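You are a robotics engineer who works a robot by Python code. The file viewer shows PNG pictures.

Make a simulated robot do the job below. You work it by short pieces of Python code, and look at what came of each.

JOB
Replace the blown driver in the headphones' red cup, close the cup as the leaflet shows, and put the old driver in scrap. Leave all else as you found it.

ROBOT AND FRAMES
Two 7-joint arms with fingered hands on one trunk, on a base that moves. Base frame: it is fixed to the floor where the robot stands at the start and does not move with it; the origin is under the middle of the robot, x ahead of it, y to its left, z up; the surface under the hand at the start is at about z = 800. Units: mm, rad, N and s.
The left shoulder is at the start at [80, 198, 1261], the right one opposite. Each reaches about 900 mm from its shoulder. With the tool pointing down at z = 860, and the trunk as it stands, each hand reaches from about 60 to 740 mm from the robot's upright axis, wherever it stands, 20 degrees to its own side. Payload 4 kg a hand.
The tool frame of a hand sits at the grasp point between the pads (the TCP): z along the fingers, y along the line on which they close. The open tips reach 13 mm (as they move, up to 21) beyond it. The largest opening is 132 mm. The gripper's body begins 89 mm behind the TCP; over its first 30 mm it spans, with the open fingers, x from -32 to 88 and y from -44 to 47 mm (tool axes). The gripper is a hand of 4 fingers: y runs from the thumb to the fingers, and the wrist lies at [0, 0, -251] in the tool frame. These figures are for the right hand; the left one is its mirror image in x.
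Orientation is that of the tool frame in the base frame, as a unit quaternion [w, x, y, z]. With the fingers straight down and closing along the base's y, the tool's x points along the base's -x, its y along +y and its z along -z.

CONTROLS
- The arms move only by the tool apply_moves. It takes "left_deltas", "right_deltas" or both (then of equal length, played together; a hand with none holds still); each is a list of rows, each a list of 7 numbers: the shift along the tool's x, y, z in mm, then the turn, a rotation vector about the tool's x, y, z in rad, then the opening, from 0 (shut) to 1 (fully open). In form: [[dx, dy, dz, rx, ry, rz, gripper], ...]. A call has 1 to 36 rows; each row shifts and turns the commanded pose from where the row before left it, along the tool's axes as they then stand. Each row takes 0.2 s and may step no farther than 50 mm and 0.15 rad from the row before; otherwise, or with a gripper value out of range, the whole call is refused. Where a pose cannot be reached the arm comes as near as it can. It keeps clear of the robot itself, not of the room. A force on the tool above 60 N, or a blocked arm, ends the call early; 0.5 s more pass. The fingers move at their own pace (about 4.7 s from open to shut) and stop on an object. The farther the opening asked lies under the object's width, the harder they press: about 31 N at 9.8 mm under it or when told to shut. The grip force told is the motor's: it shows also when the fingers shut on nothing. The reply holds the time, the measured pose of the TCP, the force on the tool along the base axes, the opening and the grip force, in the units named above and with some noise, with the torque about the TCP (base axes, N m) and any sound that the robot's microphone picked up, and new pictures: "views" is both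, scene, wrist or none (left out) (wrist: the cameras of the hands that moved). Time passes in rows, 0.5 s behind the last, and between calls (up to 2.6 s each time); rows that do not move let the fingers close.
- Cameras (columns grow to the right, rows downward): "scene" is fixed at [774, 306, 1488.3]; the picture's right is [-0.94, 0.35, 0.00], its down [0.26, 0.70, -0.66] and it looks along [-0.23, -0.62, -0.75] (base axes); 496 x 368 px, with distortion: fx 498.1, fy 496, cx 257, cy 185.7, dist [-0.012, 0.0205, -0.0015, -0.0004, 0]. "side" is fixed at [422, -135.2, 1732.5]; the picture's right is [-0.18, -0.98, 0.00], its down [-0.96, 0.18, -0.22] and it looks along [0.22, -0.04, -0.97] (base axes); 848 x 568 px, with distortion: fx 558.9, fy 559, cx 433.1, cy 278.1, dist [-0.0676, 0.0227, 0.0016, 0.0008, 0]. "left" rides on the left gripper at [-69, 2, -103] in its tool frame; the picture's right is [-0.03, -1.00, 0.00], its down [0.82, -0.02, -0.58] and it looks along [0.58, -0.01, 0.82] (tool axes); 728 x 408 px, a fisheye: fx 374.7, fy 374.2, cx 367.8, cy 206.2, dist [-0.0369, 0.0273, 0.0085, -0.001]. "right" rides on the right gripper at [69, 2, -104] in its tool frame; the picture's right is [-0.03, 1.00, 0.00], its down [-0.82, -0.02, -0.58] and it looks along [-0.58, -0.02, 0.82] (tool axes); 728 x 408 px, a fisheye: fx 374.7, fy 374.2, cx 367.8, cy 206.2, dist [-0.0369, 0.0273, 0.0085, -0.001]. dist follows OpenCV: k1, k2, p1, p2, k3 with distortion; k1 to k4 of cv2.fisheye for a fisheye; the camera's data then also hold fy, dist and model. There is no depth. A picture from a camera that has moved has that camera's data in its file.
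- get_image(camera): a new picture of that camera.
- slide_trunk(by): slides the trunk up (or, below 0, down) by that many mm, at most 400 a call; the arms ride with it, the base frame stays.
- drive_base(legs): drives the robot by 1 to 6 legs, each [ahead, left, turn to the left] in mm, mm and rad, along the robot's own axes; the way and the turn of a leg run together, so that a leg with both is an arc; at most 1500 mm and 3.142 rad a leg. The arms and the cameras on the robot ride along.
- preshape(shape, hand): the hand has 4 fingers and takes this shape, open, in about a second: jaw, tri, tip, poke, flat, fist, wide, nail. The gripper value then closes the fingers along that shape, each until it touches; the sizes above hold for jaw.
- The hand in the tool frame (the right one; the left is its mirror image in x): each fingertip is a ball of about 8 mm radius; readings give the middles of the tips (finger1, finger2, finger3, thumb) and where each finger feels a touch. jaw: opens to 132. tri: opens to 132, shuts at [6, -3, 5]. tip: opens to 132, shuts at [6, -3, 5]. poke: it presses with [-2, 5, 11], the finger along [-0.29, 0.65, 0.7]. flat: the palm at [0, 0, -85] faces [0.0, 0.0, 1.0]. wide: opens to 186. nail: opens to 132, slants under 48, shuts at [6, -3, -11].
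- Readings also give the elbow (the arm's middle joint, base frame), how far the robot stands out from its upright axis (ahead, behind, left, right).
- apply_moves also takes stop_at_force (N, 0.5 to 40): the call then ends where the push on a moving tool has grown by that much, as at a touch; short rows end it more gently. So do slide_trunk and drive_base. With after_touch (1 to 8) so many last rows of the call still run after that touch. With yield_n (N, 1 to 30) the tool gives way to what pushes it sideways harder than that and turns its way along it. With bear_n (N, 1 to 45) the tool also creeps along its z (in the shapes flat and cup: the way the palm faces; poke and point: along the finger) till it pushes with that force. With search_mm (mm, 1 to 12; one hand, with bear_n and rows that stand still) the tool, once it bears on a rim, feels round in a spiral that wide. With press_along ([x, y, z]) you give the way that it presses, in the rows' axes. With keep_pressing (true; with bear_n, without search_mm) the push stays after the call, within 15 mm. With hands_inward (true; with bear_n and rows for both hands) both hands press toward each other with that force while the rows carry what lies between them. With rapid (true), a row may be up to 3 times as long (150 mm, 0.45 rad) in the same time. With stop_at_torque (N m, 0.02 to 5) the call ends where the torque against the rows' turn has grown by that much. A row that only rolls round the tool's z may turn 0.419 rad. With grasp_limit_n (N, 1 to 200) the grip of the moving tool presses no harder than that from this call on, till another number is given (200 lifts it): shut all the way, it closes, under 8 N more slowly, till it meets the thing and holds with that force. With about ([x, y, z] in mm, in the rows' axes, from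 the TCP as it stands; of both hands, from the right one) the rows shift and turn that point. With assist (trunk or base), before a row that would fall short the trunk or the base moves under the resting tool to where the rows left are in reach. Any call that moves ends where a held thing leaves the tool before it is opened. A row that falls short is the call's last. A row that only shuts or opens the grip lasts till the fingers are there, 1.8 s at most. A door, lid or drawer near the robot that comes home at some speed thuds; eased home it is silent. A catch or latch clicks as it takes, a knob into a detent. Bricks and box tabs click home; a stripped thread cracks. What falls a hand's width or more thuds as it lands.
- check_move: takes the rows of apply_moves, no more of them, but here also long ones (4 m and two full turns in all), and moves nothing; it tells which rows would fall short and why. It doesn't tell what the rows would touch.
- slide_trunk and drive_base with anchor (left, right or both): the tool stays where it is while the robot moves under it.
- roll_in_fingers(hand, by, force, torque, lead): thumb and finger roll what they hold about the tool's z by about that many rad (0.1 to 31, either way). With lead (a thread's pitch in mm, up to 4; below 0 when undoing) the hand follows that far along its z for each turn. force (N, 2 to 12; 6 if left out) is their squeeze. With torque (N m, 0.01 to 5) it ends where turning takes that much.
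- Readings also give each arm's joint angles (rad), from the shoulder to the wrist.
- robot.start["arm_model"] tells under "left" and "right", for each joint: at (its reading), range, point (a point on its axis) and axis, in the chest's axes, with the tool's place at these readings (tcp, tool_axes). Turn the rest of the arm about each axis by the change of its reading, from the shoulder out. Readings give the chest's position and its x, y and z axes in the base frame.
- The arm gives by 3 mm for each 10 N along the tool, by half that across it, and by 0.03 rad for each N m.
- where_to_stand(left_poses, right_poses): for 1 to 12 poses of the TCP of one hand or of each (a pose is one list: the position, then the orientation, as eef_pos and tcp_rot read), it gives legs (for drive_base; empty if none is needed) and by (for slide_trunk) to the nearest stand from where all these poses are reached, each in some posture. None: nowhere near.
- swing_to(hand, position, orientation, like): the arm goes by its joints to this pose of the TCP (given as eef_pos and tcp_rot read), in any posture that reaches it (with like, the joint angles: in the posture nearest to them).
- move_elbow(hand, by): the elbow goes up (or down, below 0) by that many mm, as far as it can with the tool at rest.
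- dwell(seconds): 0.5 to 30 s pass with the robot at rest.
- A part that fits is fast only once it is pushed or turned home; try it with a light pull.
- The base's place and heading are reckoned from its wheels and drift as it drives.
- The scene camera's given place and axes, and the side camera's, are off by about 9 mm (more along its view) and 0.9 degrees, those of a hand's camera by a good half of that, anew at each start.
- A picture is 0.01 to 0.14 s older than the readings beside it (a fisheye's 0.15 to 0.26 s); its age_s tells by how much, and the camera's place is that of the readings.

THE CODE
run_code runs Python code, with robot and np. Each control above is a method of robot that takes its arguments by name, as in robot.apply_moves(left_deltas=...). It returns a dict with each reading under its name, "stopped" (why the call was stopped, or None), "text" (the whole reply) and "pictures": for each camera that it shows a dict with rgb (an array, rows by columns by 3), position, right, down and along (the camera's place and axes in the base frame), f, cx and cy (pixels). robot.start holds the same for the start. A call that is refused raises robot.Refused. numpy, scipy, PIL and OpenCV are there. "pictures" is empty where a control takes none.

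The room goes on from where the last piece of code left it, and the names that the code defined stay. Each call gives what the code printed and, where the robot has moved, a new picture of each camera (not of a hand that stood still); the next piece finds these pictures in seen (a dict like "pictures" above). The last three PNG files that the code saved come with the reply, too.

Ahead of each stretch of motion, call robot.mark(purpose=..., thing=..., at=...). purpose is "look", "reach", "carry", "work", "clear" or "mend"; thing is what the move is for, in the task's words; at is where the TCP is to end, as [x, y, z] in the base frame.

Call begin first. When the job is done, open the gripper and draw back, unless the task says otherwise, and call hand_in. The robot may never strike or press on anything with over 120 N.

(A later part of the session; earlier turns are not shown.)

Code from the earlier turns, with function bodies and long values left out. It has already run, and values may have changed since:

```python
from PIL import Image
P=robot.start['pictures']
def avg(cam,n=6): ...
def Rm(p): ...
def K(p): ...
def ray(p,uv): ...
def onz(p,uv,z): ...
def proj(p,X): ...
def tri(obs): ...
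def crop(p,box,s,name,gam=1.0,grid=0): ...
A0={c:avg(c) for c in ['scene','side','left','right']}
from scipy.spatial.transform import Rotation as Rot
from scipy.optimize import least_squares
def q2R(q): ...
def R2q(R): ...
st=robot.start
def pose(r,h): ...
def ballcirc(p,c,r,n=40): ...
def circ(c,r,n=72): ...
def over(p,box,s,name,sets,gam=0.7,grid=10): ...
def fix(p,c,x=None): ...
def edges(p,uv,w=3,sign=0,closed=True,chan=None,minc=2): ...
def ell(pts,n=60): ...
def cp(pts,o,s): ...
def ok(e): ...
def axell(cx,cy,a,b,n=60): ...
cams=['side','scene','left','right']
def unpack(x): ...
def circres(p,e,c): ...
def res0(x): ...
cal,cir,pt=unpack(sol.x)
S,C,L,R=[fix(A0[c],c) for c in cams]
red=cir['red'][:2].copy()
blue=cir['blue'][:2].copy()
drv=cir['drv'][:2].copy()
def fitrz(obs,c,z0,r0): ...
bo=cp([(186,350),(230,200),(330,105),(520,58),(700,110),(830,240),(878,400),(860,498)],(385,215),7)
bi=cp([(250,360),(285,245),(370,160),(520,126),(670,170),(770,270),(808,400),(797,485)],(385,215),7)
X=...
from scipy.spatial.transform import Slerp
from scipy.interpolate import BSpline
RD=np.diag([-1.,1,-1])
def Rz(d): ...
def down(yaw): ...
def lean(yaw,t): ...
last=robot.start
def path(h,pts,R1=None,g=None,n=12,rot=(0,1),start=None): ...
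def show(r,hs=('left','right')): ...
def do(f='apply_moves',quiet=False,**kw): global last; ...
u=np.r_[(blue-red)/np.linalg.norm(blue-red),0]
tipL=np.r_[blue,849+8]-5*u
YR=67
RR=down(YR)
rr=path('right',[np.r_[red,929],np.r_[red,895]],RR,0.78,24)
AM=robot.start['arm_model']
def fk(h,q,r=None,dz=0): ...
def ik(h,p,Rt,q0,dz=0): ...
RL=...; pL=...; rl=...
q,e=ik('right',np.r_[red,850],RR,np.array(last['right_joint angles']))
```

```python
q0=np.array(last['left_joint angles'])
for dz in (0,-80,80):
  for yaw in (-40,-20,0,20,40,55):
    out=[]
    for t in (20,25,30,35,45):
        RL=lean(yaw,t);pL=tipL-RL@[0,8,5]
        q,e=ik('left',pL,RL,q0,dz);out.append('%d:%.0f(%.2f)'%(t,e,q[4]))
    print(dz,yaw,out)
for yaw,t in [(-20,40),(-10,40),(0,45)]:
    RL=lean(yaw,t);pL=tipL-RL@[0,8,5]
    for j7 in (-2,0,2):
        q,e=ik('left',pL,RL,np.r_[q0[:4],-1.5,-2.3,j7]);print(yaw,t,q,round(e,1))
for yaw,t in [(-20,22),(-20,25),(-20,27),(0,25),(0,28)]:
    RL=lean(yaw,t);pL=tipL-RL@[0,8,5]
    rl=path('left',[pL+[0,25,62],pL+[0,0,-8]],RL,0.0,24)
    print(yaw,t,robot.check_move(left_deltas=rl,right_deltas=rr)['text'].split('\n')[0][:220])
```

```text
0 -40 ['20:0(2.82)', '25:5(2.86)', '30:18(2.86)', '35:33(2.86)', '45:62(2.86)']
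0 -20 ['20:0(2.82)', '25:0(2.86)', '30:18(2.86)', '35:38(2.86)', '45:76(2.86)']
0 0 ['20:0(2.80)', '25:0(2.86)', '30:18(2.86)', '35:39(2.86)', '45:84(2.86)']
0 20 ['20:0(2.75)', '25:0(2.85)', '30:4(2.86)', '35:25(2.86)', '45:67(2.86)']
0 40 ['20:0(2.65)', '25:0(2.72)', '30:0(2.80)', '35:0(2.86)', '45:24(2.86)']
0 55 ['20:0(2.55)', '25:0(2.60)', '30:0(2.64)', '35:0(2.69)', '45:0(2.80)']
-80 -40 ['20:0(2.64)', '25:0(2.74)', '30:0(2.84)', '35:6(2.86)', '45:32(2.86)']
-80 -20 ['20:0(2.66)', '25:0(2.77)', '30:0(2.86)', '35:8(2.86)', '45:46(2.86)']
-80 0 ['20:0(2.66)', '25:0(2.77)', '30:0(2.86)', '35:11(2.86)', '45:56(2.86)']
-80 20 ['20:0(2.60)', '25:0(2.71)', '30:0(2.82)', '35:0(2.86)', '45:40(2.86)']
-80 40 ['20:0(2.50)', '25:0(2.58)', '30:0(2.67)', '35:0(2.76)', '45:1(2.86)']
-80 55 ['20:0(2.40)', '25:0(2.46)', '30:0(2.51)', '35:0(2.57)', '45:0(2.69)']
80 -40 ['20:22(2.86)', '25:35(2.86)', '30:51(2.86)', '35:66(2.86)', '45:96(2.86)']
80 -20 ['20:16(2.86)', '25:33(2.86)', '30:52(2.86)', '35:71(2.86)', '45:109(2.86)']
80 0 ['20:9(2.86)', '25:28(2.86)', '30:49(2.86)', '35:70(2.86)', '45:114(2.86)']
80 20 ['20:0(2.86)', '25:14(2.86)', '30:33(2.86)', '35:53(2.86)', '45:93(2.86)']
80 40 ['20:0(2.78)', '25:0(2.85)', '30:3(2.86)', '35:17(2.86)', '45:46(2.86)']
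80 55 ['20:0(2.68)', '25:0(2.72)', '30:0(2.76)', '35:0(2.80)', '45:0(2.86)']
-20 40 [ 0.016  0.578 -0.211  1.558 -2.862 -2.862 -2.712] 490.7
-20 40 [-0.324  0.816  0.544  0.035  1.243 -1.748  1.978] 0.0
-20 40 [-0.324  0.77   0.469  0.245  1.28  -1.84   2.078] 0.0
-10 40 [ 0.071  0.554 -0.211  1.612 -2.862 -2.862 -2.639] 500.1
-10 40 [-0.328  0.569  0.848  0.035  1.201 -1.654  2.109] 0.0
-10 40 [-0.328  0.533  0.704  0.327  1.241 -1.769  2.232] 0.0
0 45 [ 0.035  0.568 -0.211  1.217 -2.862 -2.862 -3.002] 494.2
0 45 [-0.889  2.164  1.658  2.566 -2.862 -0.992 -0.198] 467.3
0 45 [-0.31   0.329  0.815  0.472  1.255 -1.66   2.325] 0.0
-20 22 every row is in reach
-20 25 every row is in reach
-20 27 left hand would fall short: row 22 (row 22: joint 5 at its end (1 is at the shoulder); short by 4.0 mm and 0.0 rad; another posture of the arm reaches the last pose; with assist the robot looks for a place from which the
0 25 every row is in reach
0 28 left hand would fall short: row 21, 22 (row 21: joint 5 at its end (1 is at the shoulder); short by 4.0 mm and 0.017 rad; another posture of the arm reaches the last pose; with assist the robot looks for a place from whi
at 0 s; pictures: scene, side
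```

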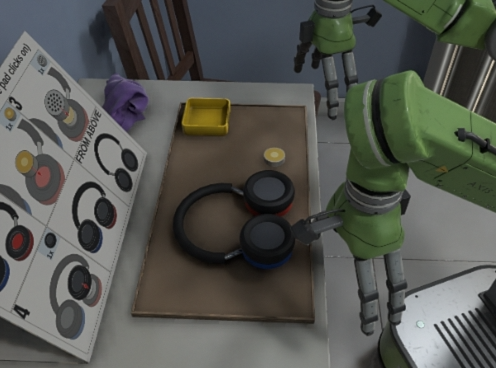

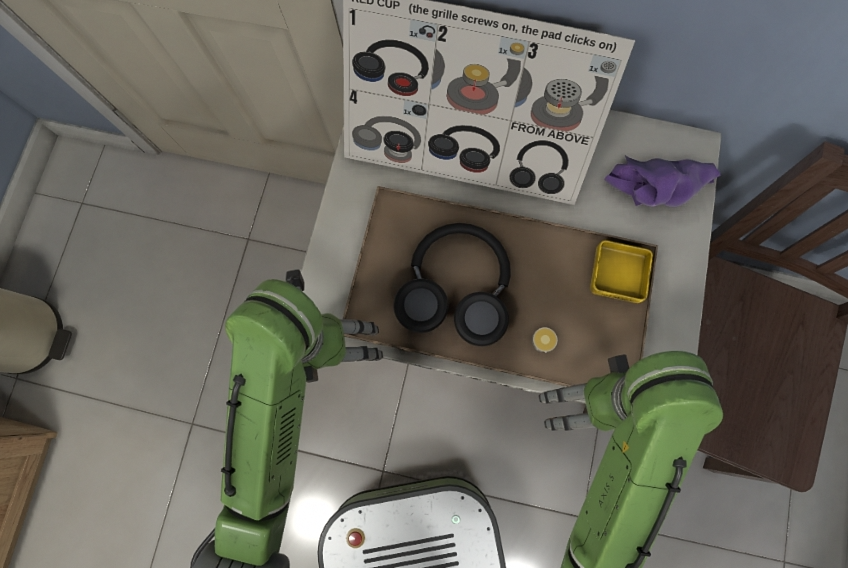

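```python
RL=lean(-12,23);tipL=np.r_[blue,849+8]-8*u;pL=tipL-RL@[0,8,5]
rl=path('left',[np.r_[pL[:2]+[0,8],945],pL+[0,0,14]],RL,0.0,24,rot=(0.1,1))
rr=path('right',[np.r_[red,925],np.r_[red,888]],RR,0.78,24,rot=(0,.85))
print(robot.check_move(left_deltas=rl,right_deltas=rr)['text'])
robot.mark(purpose='reach',thing='red cup pad, with the other hand to steady the headphones',at=[*map(float,red),888])
r=do(left_deltas=rl,right_deltas=rr)
print(r['text'])
```

```text
every row is in reach
left fingertips at the last pose, as now bent (base frame): [[613.0, -85.0, 847.0], [577.0, -77.0, 846.0], [549.0, -211.0, 904.0], [584.0, -218.0, 904.0]]
right fingertips at the last pose, as now bent (base frame): [[472.0, -214.0, 883.0], [486.0, -181.0, 883.0], [623.0, -239.0, 884.0], [609.0, -272.0, 884.0]]
t 6.0 stopped: None
left [ 580.5 -145.   879.9] yaw -12.0 z [-0.081 -0.38  -0.922] F [1.0, 0.2, -0.3] T [0.0, 0.01, 0.0] w 0.1 gf 3.1
   tips [[-17.5, 6.4, 4.6], [18.6, 4.9, 5.1], [18.0, -5.9, 4.9], [-18.0, -6.1, 5.4]] q [-0.445, 0.679, 0.353, 0.773, 2.817, 2.094, -1.979]
right [ 547.3 -227.5  889.7] yaw 67.2 z [ 0.002 -0.003 -1.   ] F [-0.6, 0.6, 0.6] T [0.0, 0.02, -0.01] w 100.6 gf 0.1
   tips [[18.2, 59.0, 4.6], [-17.8, 59.7, 4.2], [-17.9, -59.0, 5.2], [18.3, -59.2, 5.9]] q [0.059, -0.028, 1.246, 0.705, 2.171, 2.475, -0.628]
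   left joints allow a turn about the tool's z of : [1.047, -4.887]
   right joints allow a turn about the tool's z of : [3.84, -2.618]
clock: 6.0
left_eef_pos: [580.5, -145.0, 879.9]
left_tcp_rot: [-0.021, 0.102, 0.975, -0.197]
left_contact_force: [1.0, 0.2, -0.3]
left_torque: [0.0, 0.01, 0.0]
left_width: 0.1
left_finger_force: 3.1
left_shape: jaw
left_fingertips: [[-17.5, 6.4, 4.6], [18.6, 4.9, 5.1], [18.0, -5.9, 4.9], [-18.0, -6.1, 5.4]]
left_joint angles: [-0.445, 0.679, 0.353, 0.773, 2.817, 2.094, -1.979]
left_elbow: [323.1, 84.8, 1077.9]
right_eef_pos: [547.3, -227.5, 889.7]
right_tcp_rot: [0.0, -0.553, 0.833, -0.002]
right_contact_force: [-0.6, 0.6, 0.6]
right_torque: [0.0, 0.02, -0.01]
right_width: 100.6
right_finger_force: 0.1
right_shape: jaw
right_fingertips: [[18.2, 59.0, 4.6], [-17.8, 59.7, 4.2], [-17.9, -59.0, 5.2], [18.3, -59.2, 5.9]]
right_joint angles: [0.059, -0.028, 1.246, 0.705, 2.171, 2.475, -0.628]
right_elbow: [243.0, -206.9, 1069.7]
left joints allow a turn about the tool's z of: [1.047, -4.887]
right joints allow a turn about the tool's z of: [3.84, -2.618]
trunk travel left (down, up): [-671.0, 169.0]
robot x, y, heading: [2.6, 0.2, -0.002]
stands out: [686.0, 275.0, 287.0, 317.0]
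chest position: [3.5, -1.0, 1264.3]
chest axes: [[1.0, 0.0, -0.0028], [0.0, 1.0, 0.0008], [0.0028, -0.0008, 1.0]]
at 6 s; pictures: scene, right, left, side
```

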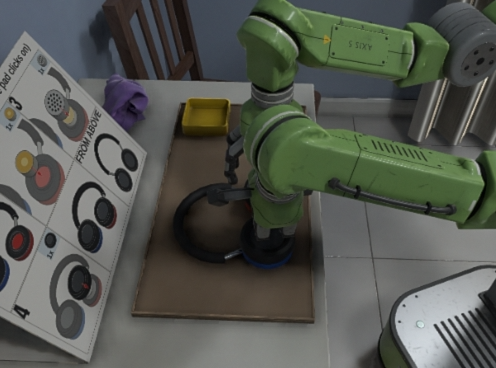

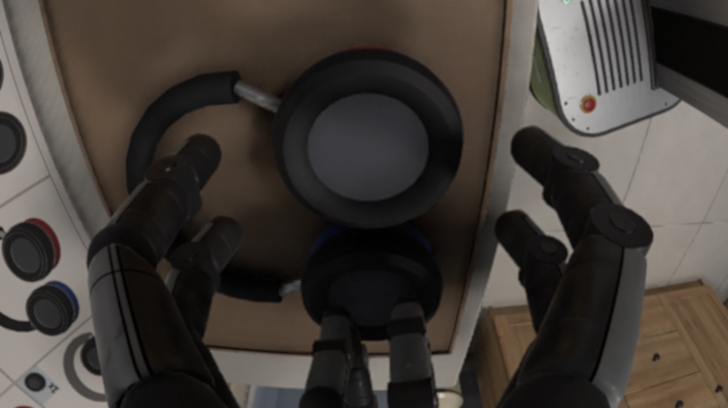

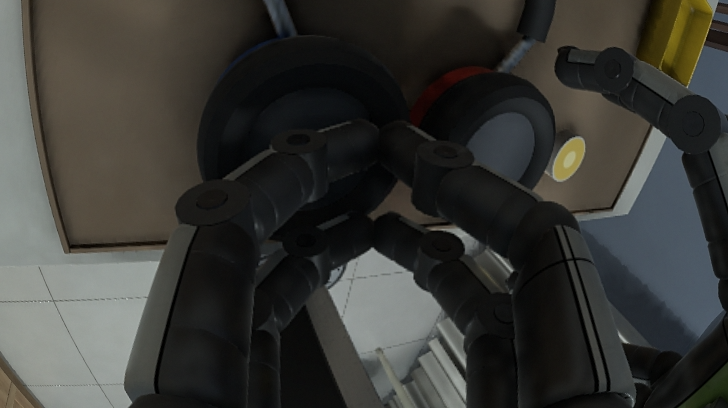

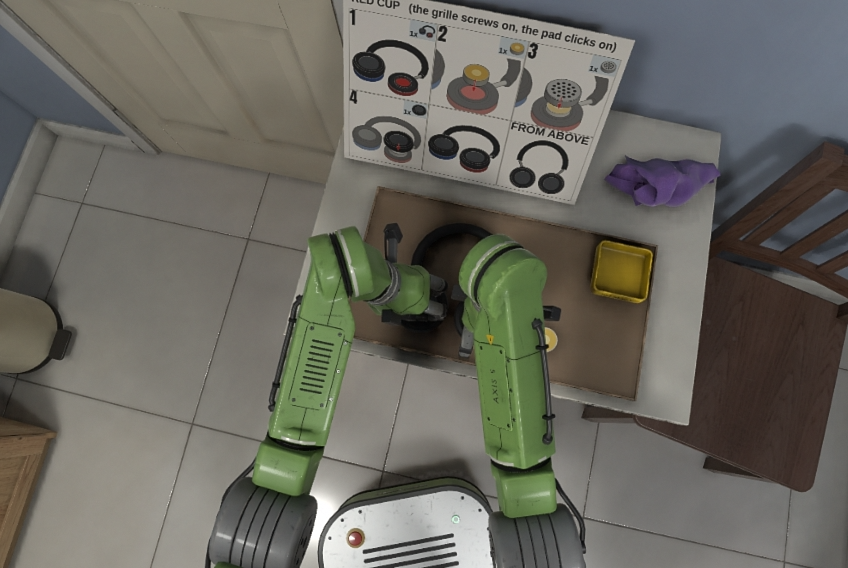

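```python
A1={c:avg(c) for c in cams}; r1=last
S1,C1,L1,R1=[fix(A1[c],c) for c in cams]
def tipsW(r,h):
    p,Rr=pose(r,h);return p+np.array(r[h+'_fingertips'])@Rr.T
def balls(p,r): return np.vstack([ballcirc(p,c,8) for h in('left','right') for c in tipsW(r,h)])
sets=lambda:[np.r_[circ([*red,847],26.8),circ([*blue,847],26.8)],np.r_[circ([*red,847],42.5),circ([*blue,847],42.5)],circ([*red,827],42),circ([*drv,821.4],20.3)]
over(R1,(150,0,600,408),3,'a.png',sets()+[balls(R1,last)],.6,20)
over(L1,(180,0,728,300),2.6,'b.png',sets()+[balls(L1,last)],.5,20)
```

```text
at 6 s; pictures: a.png, b.png
```

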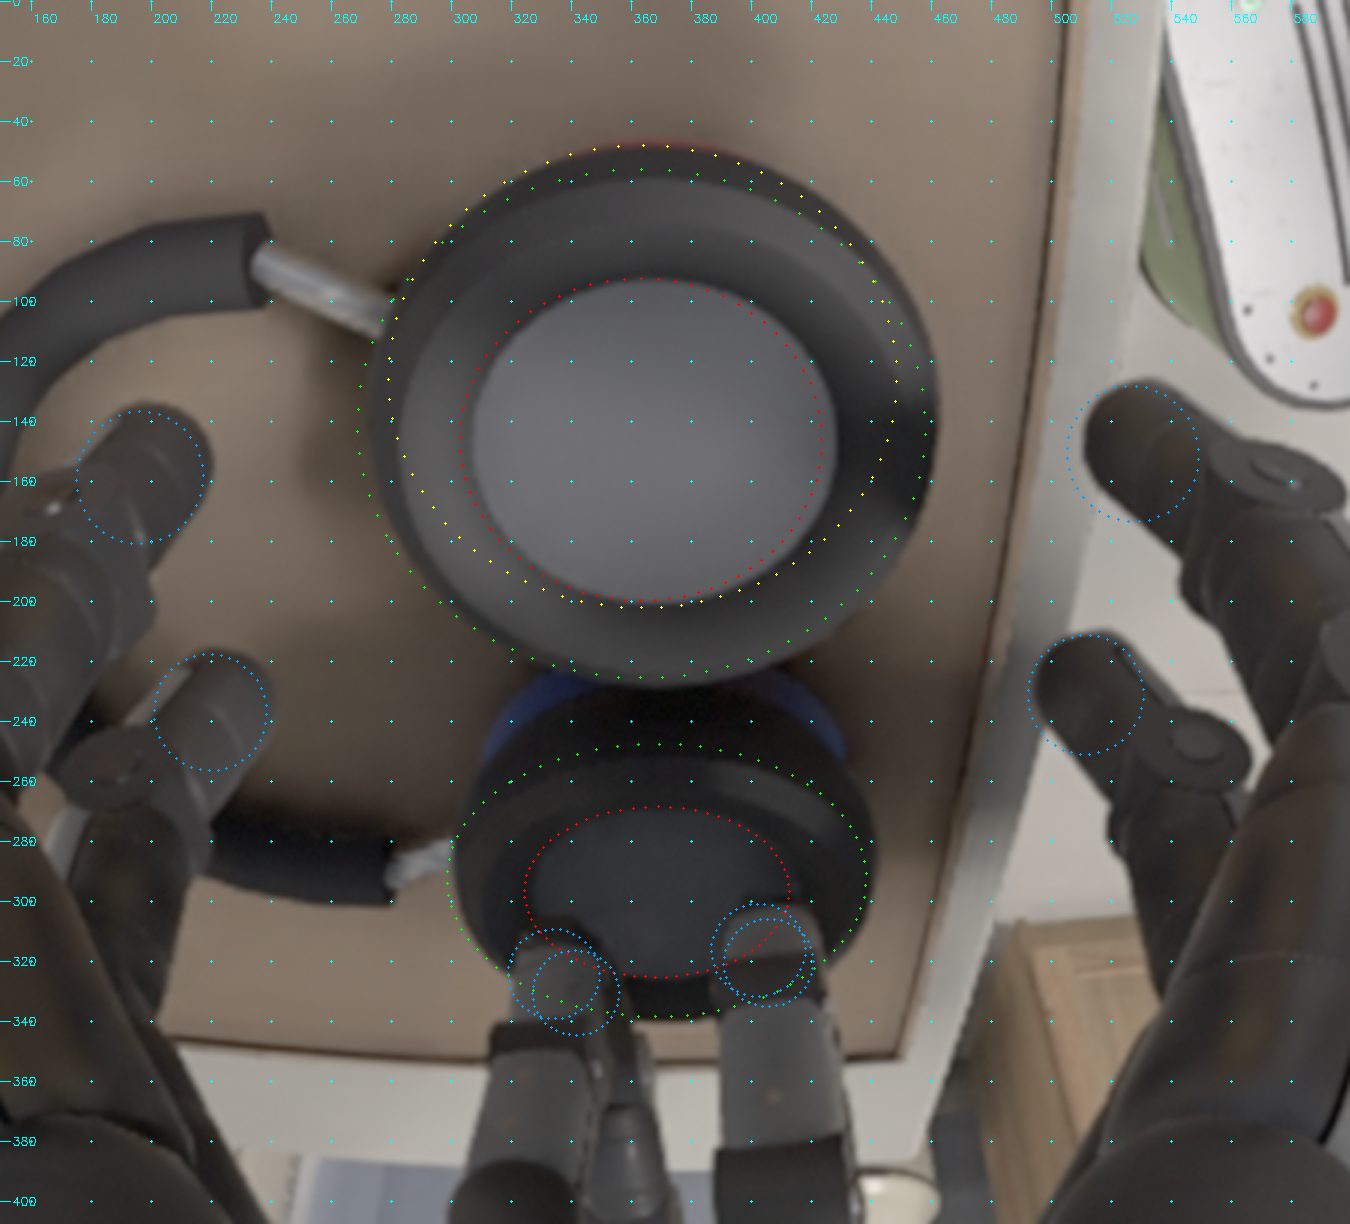

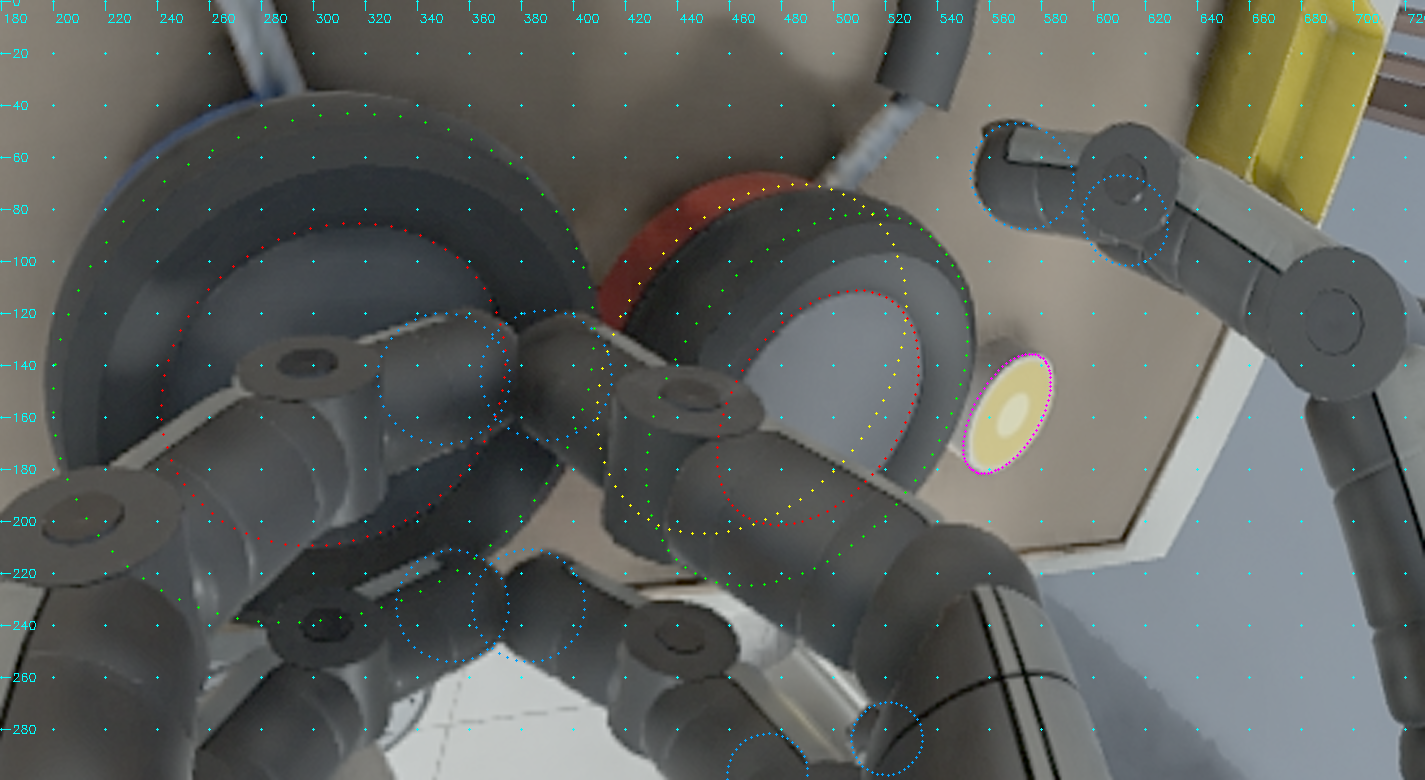

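```python
def rel(r,p,h):
    t,Rr=pose(r,h);return Rr.T@(p['position']-t),Rm(p)@Rr
for h in('left','right'):
    for r_,p_ in((st,P[h]),(st,A0[h]),(r1,A1[h]),(r1,seen[h])):
        a,b=rel(r_,p_,h);print(h,a,b.ravel())
for i in range(4):
    g=robot.get_image(camera='right');print(g.keys(),g['pictures']['right']['position'],g['pictures']['right']['along'])
for r_ in (st,r1):
    for h in('left','right'): print(fk(h,r_[h+'_joint angles'],r_)[0]-pose(r_,h)[0])
```

```text
left [ -69.498    3.261 -104.539] [-0.025 -1.     0.002  0.818 -0.021 -0.575  0.575 -0.013  0.818]
left [ -69.498    3.261 -104.539] [-0.025 -1.     0.002  0.818 -0.021 -0.575  0.575 -0.013  0.818]
left [ -69.301    1.335 -104.144] [-0.026 -1.    -0.     0.816 -0.022 -0.577  0.577 -0.015  0.817]
left [ -69.301    1.335 -104.144] [-0.026 -1.    -0.     0.816 -0.022 -0.577  0.577 -0.015  0.817]
right [  66.701    0.779 -103.197] [-0.023  1.     0.004 -0.816 -0.017 -0.578 -0.577 -0.017  0.816]
right [  66.701    0.779 -103.197] [-0.023  1.     0.004 -0.816 -0.017 -0.578 -0.577 -0.017  0.816]
right [  67.693    2.163 -103.358] [-0.024  1.    -0.001 -0.816 -0.021 -0.577 -0.577 -0.013  0.816]
right [  67.693    2.163 -103.358] [-0.024  1.    -0.001 -0.816 -0.021 -0.577 -0.577 -0.013  0.816]
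dict_keys(['stopped', 'text', 'taken', 'pictures']) [ 518.8 -288.7  993.2] [ 0.238  0.524 -0.818]
dict_keys(['stopped', 'text', 'taken', 'pictures']) [ 518.8 -288.7  993.2] [ 0.238  0.524 -0.818]
dict_keys(['stopped', 'text', 'taken', 'pictures']) [ 518.8 -288.7  993.2] [ 0.238  0.524 -0.818]
dict_keys(['stopped', 'text', 'taken', 'pictures']) [ 518.8 -288.7  993.2] [ 0.238  0.524 -0.818]
[-0.502  1.811  1.586]
[1.388 0.231 1.773]
[-2.2    0.488  2.149]
[-1.725  1.357  2.323]
at 6 s; pictures: none, as the robot has not moved
```

```python
CT={h:rel(st,fix(A0[h],h),h) for h in('left','right')}
def hc(p,h,r=None,ct=None):
    r=r or last;t,Rr=pose(r,h);a,b=ct or CT[h];q=dict(p);q['position']=t+Rr@a;q['right'],q['down'],q['along']=b@Rr.T;return q
R1=hc(A1['right'],'right');L1=hc(A1['left'],'left')
def fitc(obs,c0,free=(0,1,2,3)):
    c0=np.array(c0,float);free=list(free)
    def f(x):
        c=c0.copy();c[free]=x;return np.concatenate([circres(p,np.array(e,float),c) for p,e in obs])
    s=least_squares(f,c0[free],loss='soft_l1',f_scale=.5);c=c0.copy();c[free]=s.x
    return c,round(float(np.median(np.abs(s.fun))),2)
eR=ok(edges(R1,proj(R1,circ([*red,847],26.8)),5,-1))
eL=ok(edges(L1,proj(L1,circ([*red,847],26.8)),5,-1));eL=eL[eL[:,1]<140+(eL[:,0]-470)*.7]
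print(fitc([(R1,eR)],[*red,847,27],(0,1,2)),fitc([(L1,eL)],[*red,847,27],(0,1)),fitc([(R1,eR),(L1,eL)],[*red,847,27]))
c=fitc([(R1,eR),(L1,eL)],[*red,847,27])[0][:2]
print('pad bottom',fitrz([(R,cp([(940,343),(850,366),(760,420),(690,500),(660,560)],(370,190),6)),(L,cp([(770,640),(750,720),(745,800),(770,890)],(528,0),6)),(L1,cp([(622,325),(660,272),(720,220),(790,191)],(180,0),2.6)),(R1,cp([(655,143),(560,160),(750,158),(830,200),(480,205)],(150,0),3))],[red,red,c,c],830,43))
print('wall top',fitrz([(R,cp([(950,455),(850,490),(750,565),(690,650),(672,720)],(370,190),6)),(L,cp([(1180,443),(1050,485),(930,625),(865,780),(848,900),(880,1020)],(528,0),6)),(R1,cp([(655,178),(655,688),(372,420),(940,420)],(150,0),3))],[red,red,c],845,43))
print('shell',fitrz([(R,cp([(930,272),(830,302),(740,355),(670,425),(635,490)],(370,190),6)),(L1,cp([(598,290),(640,228),(700,183),(760,171)],(180,0),2.6)),(R1,cp([(655,138)],(150,0),3))],[red,c,c],812,41))
crop(L1,(390,40,600,210),6,'a.png',.45,10)
```

```text
(array([ 547.745, -225.762,  846.428,   27.   ]), 0.09) (array([ 547.515, -225.199,  847.   ,   27.   ]), 0.35) (array([ 547.624, -225.842,  846.671,   26.893]), 0.21)
pad bottom (array([829.5,  43.1]), np.float64(2.2))
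wall top (array([849. ,  42.2]), np.float64(1.6))
Traceback (most recent call last):
  File "code14", line 17, in <module>
    print('shell',fitrz([(R,cp([(930,272),(830,302),(740,355),(670,425),(635,490)],(370,190),6)),(L1,cp([(598,290),(640,228),(700,183),(760,171)],(180,0),2.6)),(R1,cp([(655,138)],(150,0),3))],[red,c,c],812,41))
                  ~~~~~^^^^^^^^^^^^^^^^^^^^^^^^^^^^^^^^^^^^^^^^^^^^^^^^^^^^^^^^^^^^^^^^^^^^^^^^^^^^^^^^^^^^^^^^^^^^^^^^^^^^^^^^^^^^^^^^^^^^^^^^^^^^^^^^^^^^^^^^^^^^^^^^^^^^^^^^^^^^^^^^^^^^^^^^^^^^^^^^^^^^^^^^^^
  File "code7", line 4, in fitrz
    s=least_squares(f,[z0,r0]);return s.x.round(1),np.abs(s.fun).max().round(1)
  File "code7", line 3, in <lambda>
    f=lambda x:np.concatenate([circres(p,np.array(e,float),np.r_[cc,x]) for (p,e),cc in zip(obs,c)])
                               ~~~~~~~^^^^^^^^^^^^^^^^^^^^^^^^^^^^^^^^^
  File "code6", line 13, in circres
    X=onz(p,e,c[2]); d=X[:,:2]-c[:2]; n=np.linalg.norm(d,axis=1)
                       ~^^^^^^
IndexError: too many indices for array: array is 1-dimensional, but 2 were indexed
at 6 s; pictures: none, as the robot has not moved
```

```python
red=np.array([547.6,-225.8])
def line(h,d,n,g,yaw=0):
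    p,Rr=pose(last,h);v=Rr.T@np.array(d,float)/n
    return [[*map(float,v),0,0,float(-np.radians(yaw)/n),float(g)] for i in range(n)]
def still(n,g): return [[0,0,0,0,0,0,float(g)] for i in range(n)]
robot.mark(purpose='work',thing='headphones: hold them down',at=[float(v) for v in pL])
r=do(left_deltas=line('left',[0,0,-20],8,0),stop_at_force=3)
dn=[float(v) for v in pose(last,'left')[1].T@[0,0,-1]]
if r['stopped']:
    r=do(left_deltas=still(8,0),bear_n=22,press_along=dn,keep_pressing=True)
    print(r['text'])
```

```text
t 8.5 stopped: stopped in row 8 (left hand): the force on the tool changed by as much as was asked; the commanded pose now lies on the row's line, as far along as the tool got
left [ 580.7 -145.1  861.1] yaw -12.0 z [-0.081 -0.38  -0.922] F [0.6, 0.0, -1.4] T [0.03, -0.03, 0.0] w 0.8 gf 2.3
   tips [[-17.5, 6.4, 4.6], [18.1, 6.2, 4.2], [17.6, -6.6, 3.4], [-18.1, -7.2, 4.4]] q [-0.445, 0.689, 0.312, 0.756, 2.852, 2.03, -1.96]
right [ 547.4 -227.5  889.2] yaw 67.2 z [-0.001 -0.003 -1.   ] F [-0.6, -0.4, -0.2] T [0.05, 0.02, 0.01] w 100.6 gf 0.1
   tips [[18.2, 59.0, 4.6], [-17.8, 59.7, 4.2], [-17.9, -59.0, 5.2], [18.3, -59.2, 5.9]] q [0.059, -0.028, 1.244, 0.703, 2.171, 2.475, -0.628]
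   left joints allow a turn about the tool's z of : [1.047, -4.887]
   stopped in row 8 (left hand) : the force on the tool changed by as much as was asked; the commanded pose now lies on the row's line, as far along as the tool got
t 10.6 stopped: None
left [ 583.4 -146.7  860.2] yaw -12.1 z [-0.08  -0.395 -0.915] F [-1.3, -1.4, 22.8] T [-0.09, 0.31, -0.03] w 0.0 gf 31.3
   tips [[-17.8, 4.0, 3.9], [18.0, 3.3, 4.0], [16.8, -5.9, 2.6], [-17.6, -5.4, 4.4]] q [-0.438, 0.724, 0.246, 0.777, 2.878, 2.007, -1.962]
right [ 546.  -225.2  890.2] yaw 67.2 z [ 0.002 -0.003 -1.   ] F [0.1, -0.2, -0.3] T [0.01, -0.01, 0.01] w 100.6 gf 0.1
   tips [[18.2, 59.0, 4.6], [-17.8, 59.7, 4.2], [-17.9, -59.0, 5.2], [18.3, -59.2, 5.9]] q [0.059, -0.021, 1.237, 0.702, 2.173, 2.471, -0.627]
   left_mean force : [-1.43, 0.27, 17.9]
   left_still pressing with : 22
   right_mean force : [0.11, -0.03, -0.03]
   left joints allow a turn about the tool's z of : [1.047, -4.887]
clock: 10.6
left_eef_pos: [583.4, -146.7, 860.2]
left_tcp_rot: [-0.019, 0.104, 0.973, -0.205]
left_contact_force: [-1.3, -1.4, 22.8]
left_mean force: [-1.43, 0.27, 17.9]
left_still pressing with: 22
left_torque: [-0.09, 0.31, -0.03]
left_width: 0.0
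left_finger_force: 31.3
left_shape: jaw
left_fingertips: [[-17.8, 4.0, 3.9], [18.0, 3.3, 4.0], [16.8, -5.9, 2.6], [-17.6, -5.4, 4.4]]
left_joint angles: [-0.438, 0.724, 0.246, 0.777, 2.878, 2.007, -1.962]
left_elbow: [323.6, 80.8, 1074.5]
right_eef_pos: [546.0, -225.2, 890.2]
right_tcp_rot: [0.0, -0.553, 0.833, -0.002]
right_contact_force: [0.1, -0.2, -0.3]
right_mean force: [0.11, -0.03, -0.03]
right_torque: [0.01, -0.01, 0.01]
right_width: 100.6
right_finger_force: 0.1
right_shape: jaw
right_fingertips: [[18.2, 59.0, 4.6], [-17.8, 59.7, 4.2], [-17.9, -59.0, 5.2], [18.3, -59.2, 5.9]]
right_joint angles: [0.059, -0.021, 1.237, 0.702, 2.173, 2.471, -0.627]
right_elbow: [246.7, -205.7, 1071.4]
left joints allow a turn about the tool's z of: [1.047, -4.887]
trunk travel left (down, up): [-673.0, 167.0]
robot x, y, heading: [2.6, 0.2, -0.002]
stands out: [688.0, 275.0, 288.0, 316.0]
chest position: [0.1, -0.6, 1264.4]
chest axes: [[1.0, 0.0, -0.0003], [0.0, 1.0, 0.0003], [0.0003, -0.0003, 1.0]]
at 11 s; pictures: scene, left, side
```

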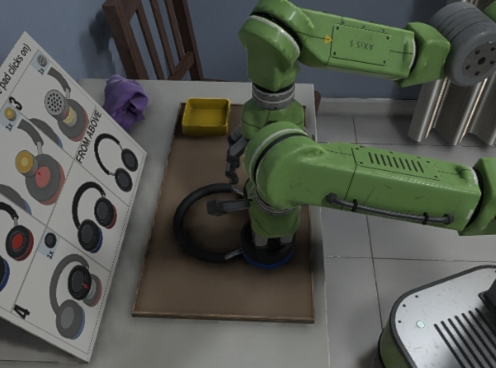

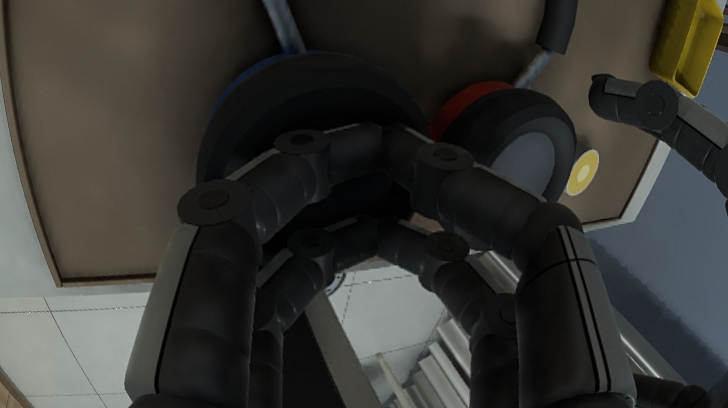

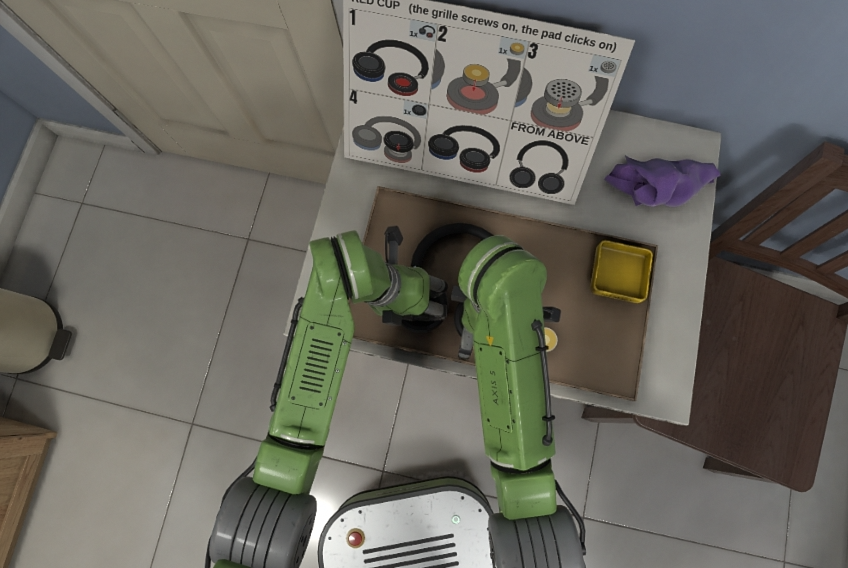

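```python
R2=hc(avg('right',3),'right')
eR=ok(edges(R2,proj(R2,circ([*red,846.6],26.9)),8,-1))
c,e=fitc([(R2,eR)],[*red,847,26.9],(0,1,2));print(c,e,len(eR))
if np.linalg.norm(c[:2]-red)<4 and e<.5:
    tgt=np.r_[c[:2],c[2]-3]
    robot.mark(purpose='reach',thing='red cup pad',at=[float(v) for v in tgt])
    r=do(right_deltas=path('right',[tgt],RR,lambda t:.78-.07*t,8),stop_at_force=6)
```

```text
[ 548.635 -224.613  846.77    26.9  ] 0.12 72
t 13.6 stopped: None
left [ 583.4 -146.8  860.3] yaw -12.1 z [-0.08  -0.395 -0.915] F [-2.6, -0.9, 23.5] T [-0.15, 0.34, -0.07] w 0.0 gf 31.2
   tips [[-17.8, 4.0, 3.9], [18.0, 3.3, 4.0], [16.8, -5.9, 2.6], [-17.6, -5.4, 4.4]] q [-0.436, 0.735, 0.227, 0.787, 2.878, 2.011, -1.962]
right [ 550.6 -226.2  842.6] yaw 67.3 z [ 0.002 -0.003 -1.   ] F [0.3, 0.8, -0.1] T [0.01, 0.0, 0.01] w 93.5 gf 0.0
   tips [[17.8, 55.1, 4.9], [-18.8, 55.2, 4.5], [-18.1, -55.5, 4.9], [17.7, -54.4, 4.9]] q [0.058, 0.007, 1.072, 0.759, 2.279, 2.323, -0.52]
   left_still pressing with : 22
   right joints allow a turn about the tool's z of : [3.84, -2.618]
at 14 s; pictures: scene, right, side
```

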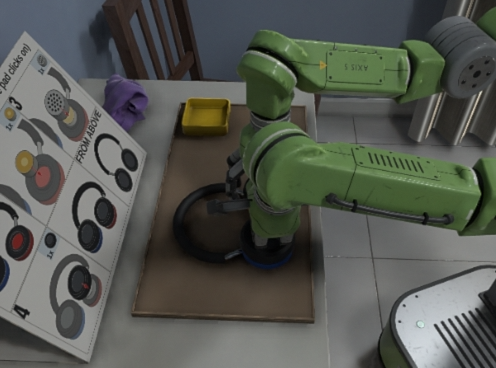

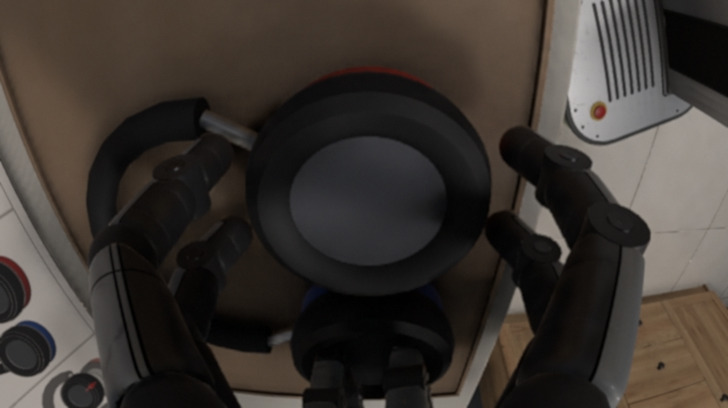

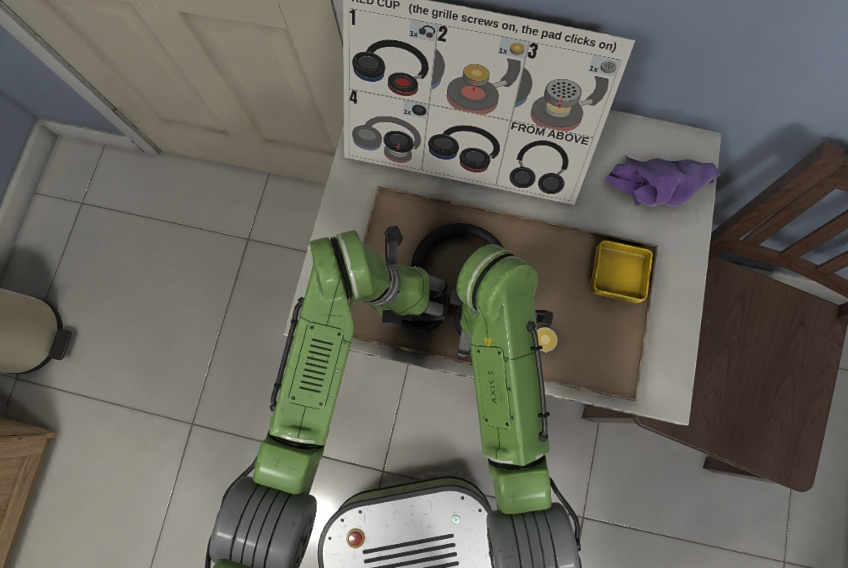

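```python
def intool(X,h='right',r=None):
    p,Rr=pose(r or last,h);return Rr.T@(np.array(X[:3])-p)
def track(p,c0,free,w=6,sign=-1,mask=None,chan=None,minc=2):
    c=np.array(c0,float)
    for ww in (w,3):
        e=ok(edges(p,proj(p,circ(c[:3],c[3])),ww,sign,chan=chan,minc=minc))
        if mask: e=e[mask(e)]
        c,m=fitc([(p,e)],c,free)
    return c,m,e
a3=avg('right',3);R3=hc(a3,'right');print(rel(last,a3,'right')[0],rel(last,a3,'right')[1].ravel())
c,m,e=track(R3,[548.6,-224.6,846.7,26.9],(0,1,2),10);print(c,m,len(e),intool(c))
L3=hc(avg('left',3),'left')
over(R3,(150,40,600,340),3,'a.png',[circ(c[:3],c[3]),circ([*c[:2],838],44),balls(R3,last)],.6,20)
over(L3,(400,40,728,260),4,'b.png',[circ(c[:3],c[3]),circ([*c[:2],830],44),balls(L3,last)],.45,20)
```

```text
[  70.067    2.253 -103.953] [-0.026  1.    -0.001 -0.816 -0.022 -0.577 -0.577 -0.014  0.817]
[ 550.369 -225.176  844.752   26.9  ] 0.15 72 [-0.85   0.602 -2.156]
at 14 s; pictures: a.png, b.png
```

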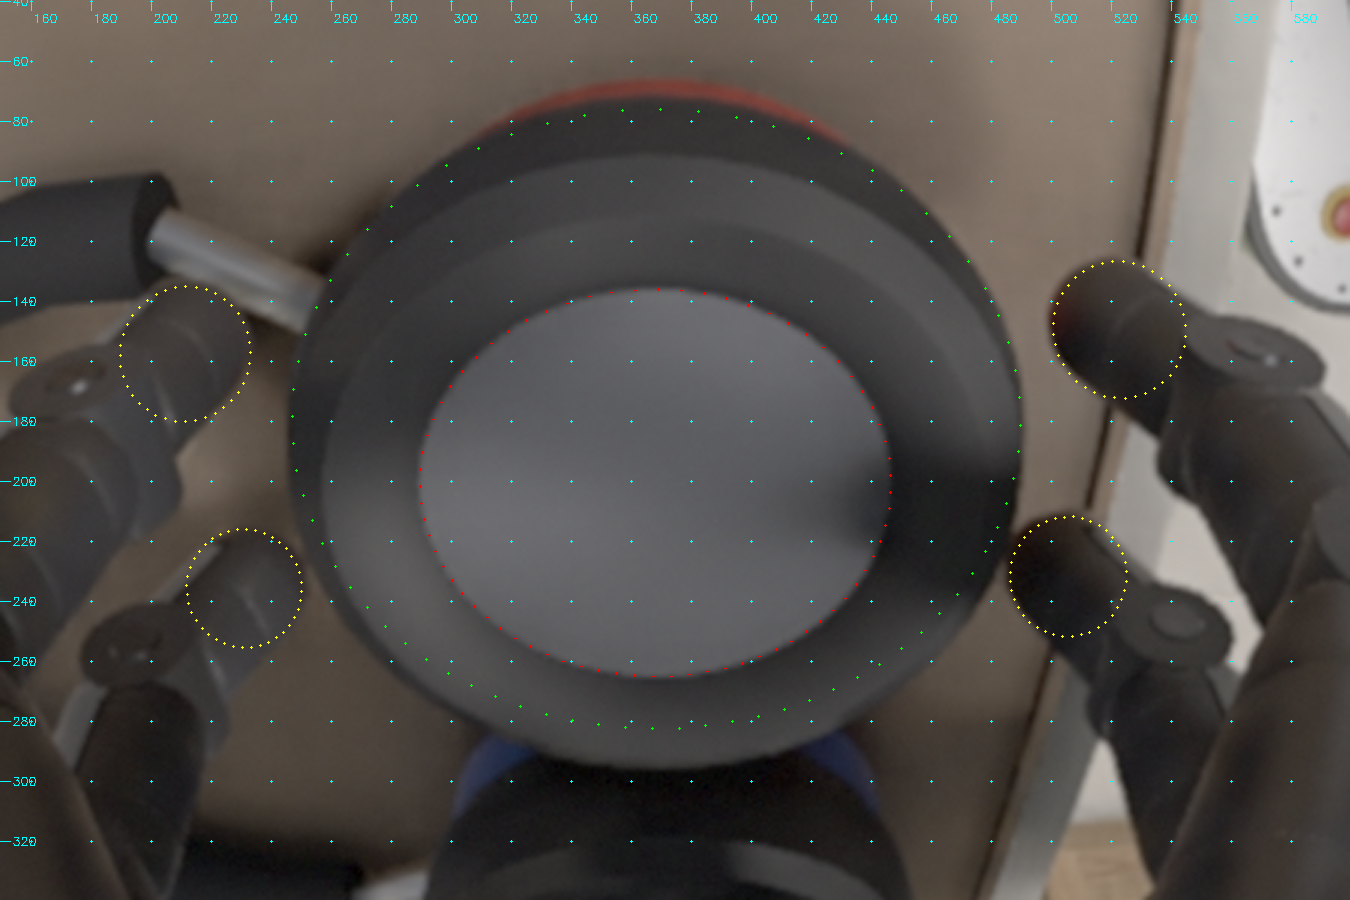

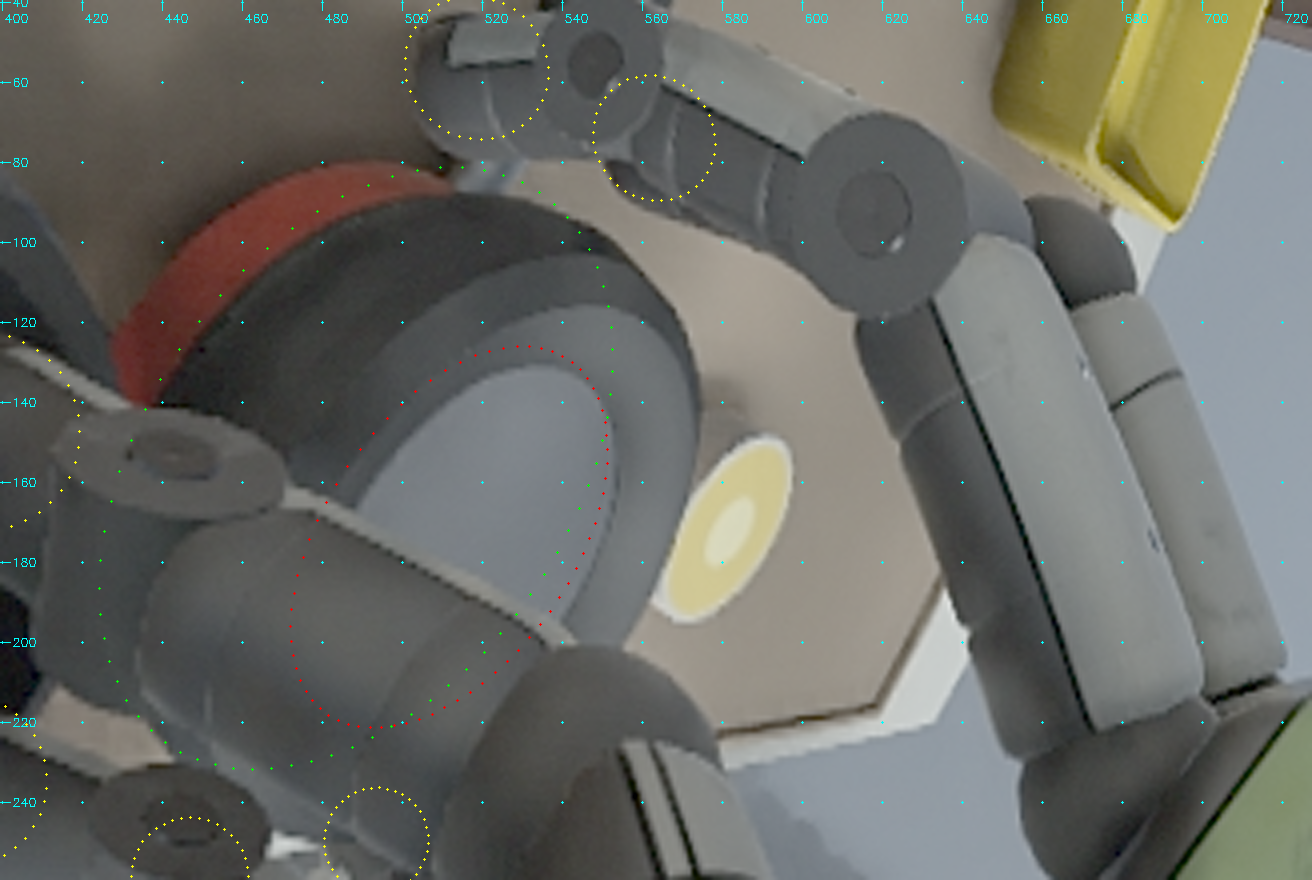

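```python
robot.mark(purpose='reach',thing='red cup pad',at=[550,-225,843])
r=do(right_deltas=[[-.4,.3,0,0,0,0,.5]]*2+still(6,.45),grasp_limit_n=28)
a4=avg('right',3);R4=hc(a4,'right')
c,m,e=track(R4,c,(0,1,2),6);print(c,m,len(e),intool(c));padT=intool(c);r4=last;L4=avg('left',3)
```

```text
t 16.1 stopped: None
left [ 583.5 -146.8  860.3] yaw -12.1 z [-0.078 -0.395 -0.915] F [-1.2, -0.6, 22.8] T [-0.14, 0.3, -0.03] w 0.0 gf 30.5
   tips [[-17.8, 4.0, 3.9], [18.0, 3.3, 4.0], [16.8, -5.9, 2.6], [-17.6, -5.4, 4.4]] q [-0.436, 0.737, 0.225, 0.787, 2.88, 2.009, -1.962]
right [ 549.3 -225.3  840.3] yaw 67.2 z [-0.001 -0.003 -1.   ] F [-3.6, -1.3, 0.5] T [0.03, 0.06, 0.01] w 71.3 gf 28.8
   tips [[18.1, 44.2, 4.5], [-17.7, 44.7, 5.4], [-18.3, -42.8, 5.2], [18.7, -43.4, 5.3]] q [0.056, 0.009, 1.07, 0.759, 2.279, 2.325, -0.518]
   left_mean force : [-1.44, -0.43, 22.89]
   left_still pressing with : 22
   right_mean force : [-3.49, -0.9, 0.37]
   right_touch : [[17.1, 40.2, 5.4], [-17.0, 39.1, 5.0], [-17.2, -38.9, 4.7], [17.9, -39.6, 4.7]]
   right joints allow a turn about the tool's z of : [3.84, -2.618]
[ 548.955 -225.541  843.926   26.9  ] 0.1 72 [ 0.366  0.222 -3.625]
at 16 s; pictures: scene, right, side
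```

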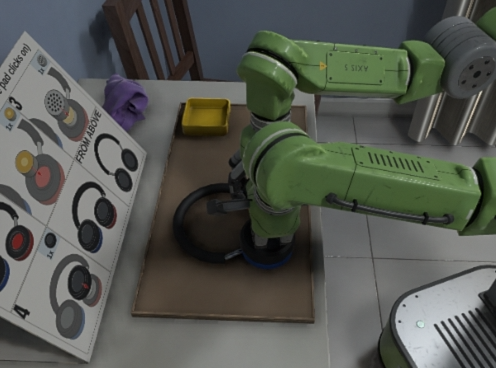

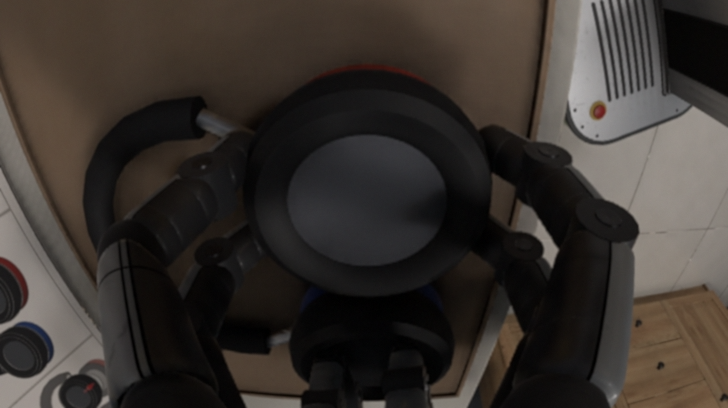

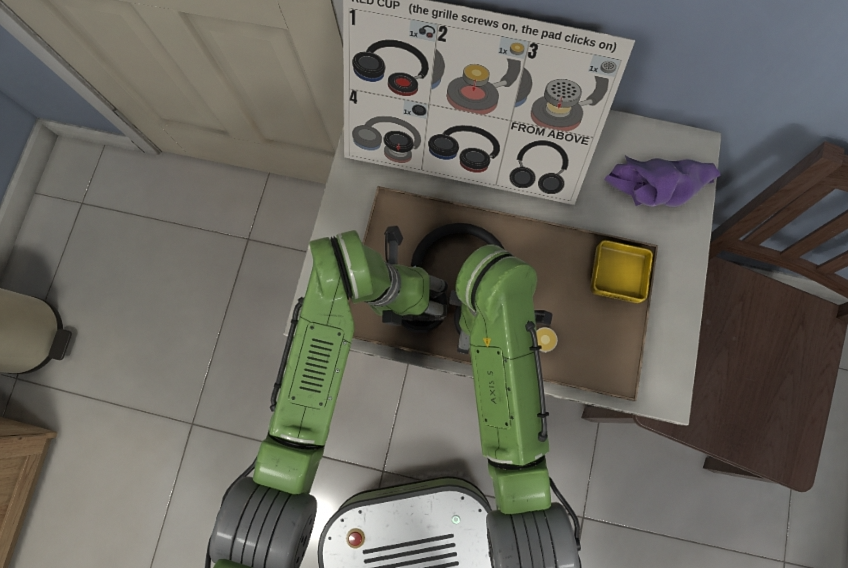

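```python
robot.mark(purpose='work',thing='red cup pad: pull it off',at=[549,-225,853])
r=do(right_deltas=[[0,0,-1.5,0,0,0,.45]]*8,stop_at_force=22)
L5=avg('left',3)
Image.fromarray(np.hstack([crop(L4,(380,20,620,240),3,None,.45,20),crop(L5,(380,20,620,240),3,None,.45,20)])).save('a.png')
```

```text
t 18.1 stopped: None
left [ 583.6 -146.7  860.3] yaw -12.0 z [-0.079 -0.397 -0.914] F [-1.3, -0.4, 21.8] T [-0.16, 0.36, -0.05] w 0.0 gf 30.5
   tips [[-17.8, 4.0, 3.9], [18.0, 3.3, 4.0], [16.8, -5.9, 2.6], [-17.6, -5.4, 4.4]] q [-0.436, 0.735, 0.227, 0.787, 2.878, 2.011, -1.962]
right [ 549.2 -225.3  854.8] yaw 67.2 z [ 0.002 -0.003 -1.   ] F [-0.4, 0.9, 0.2] T [0.0, -0.01, -0.01] w 71.4 gf 27.9
   tips [[18.1, 44.2, 4.5], [-17.7, 44.7, 5.4], [-18.3, -42.8, 5.2], [18.7, -43.4, 5.3]] q [0.056, 0.0, 1.11, 0.752, 2.251, 2.365, -0.545]
   left_still pressing with : 22
   right_touch : [[17.1, 40.3, 5.4], [-16.4, 38.4, 5.2], [-16.8, -38.9, 4.9], [17.8, -39.1, 5.2]]
   right joints allow a turn about the tool's z of : [3.84, -2.618]
   heard : pop
at 18 s; pictures: scene, right, side, a.png
```

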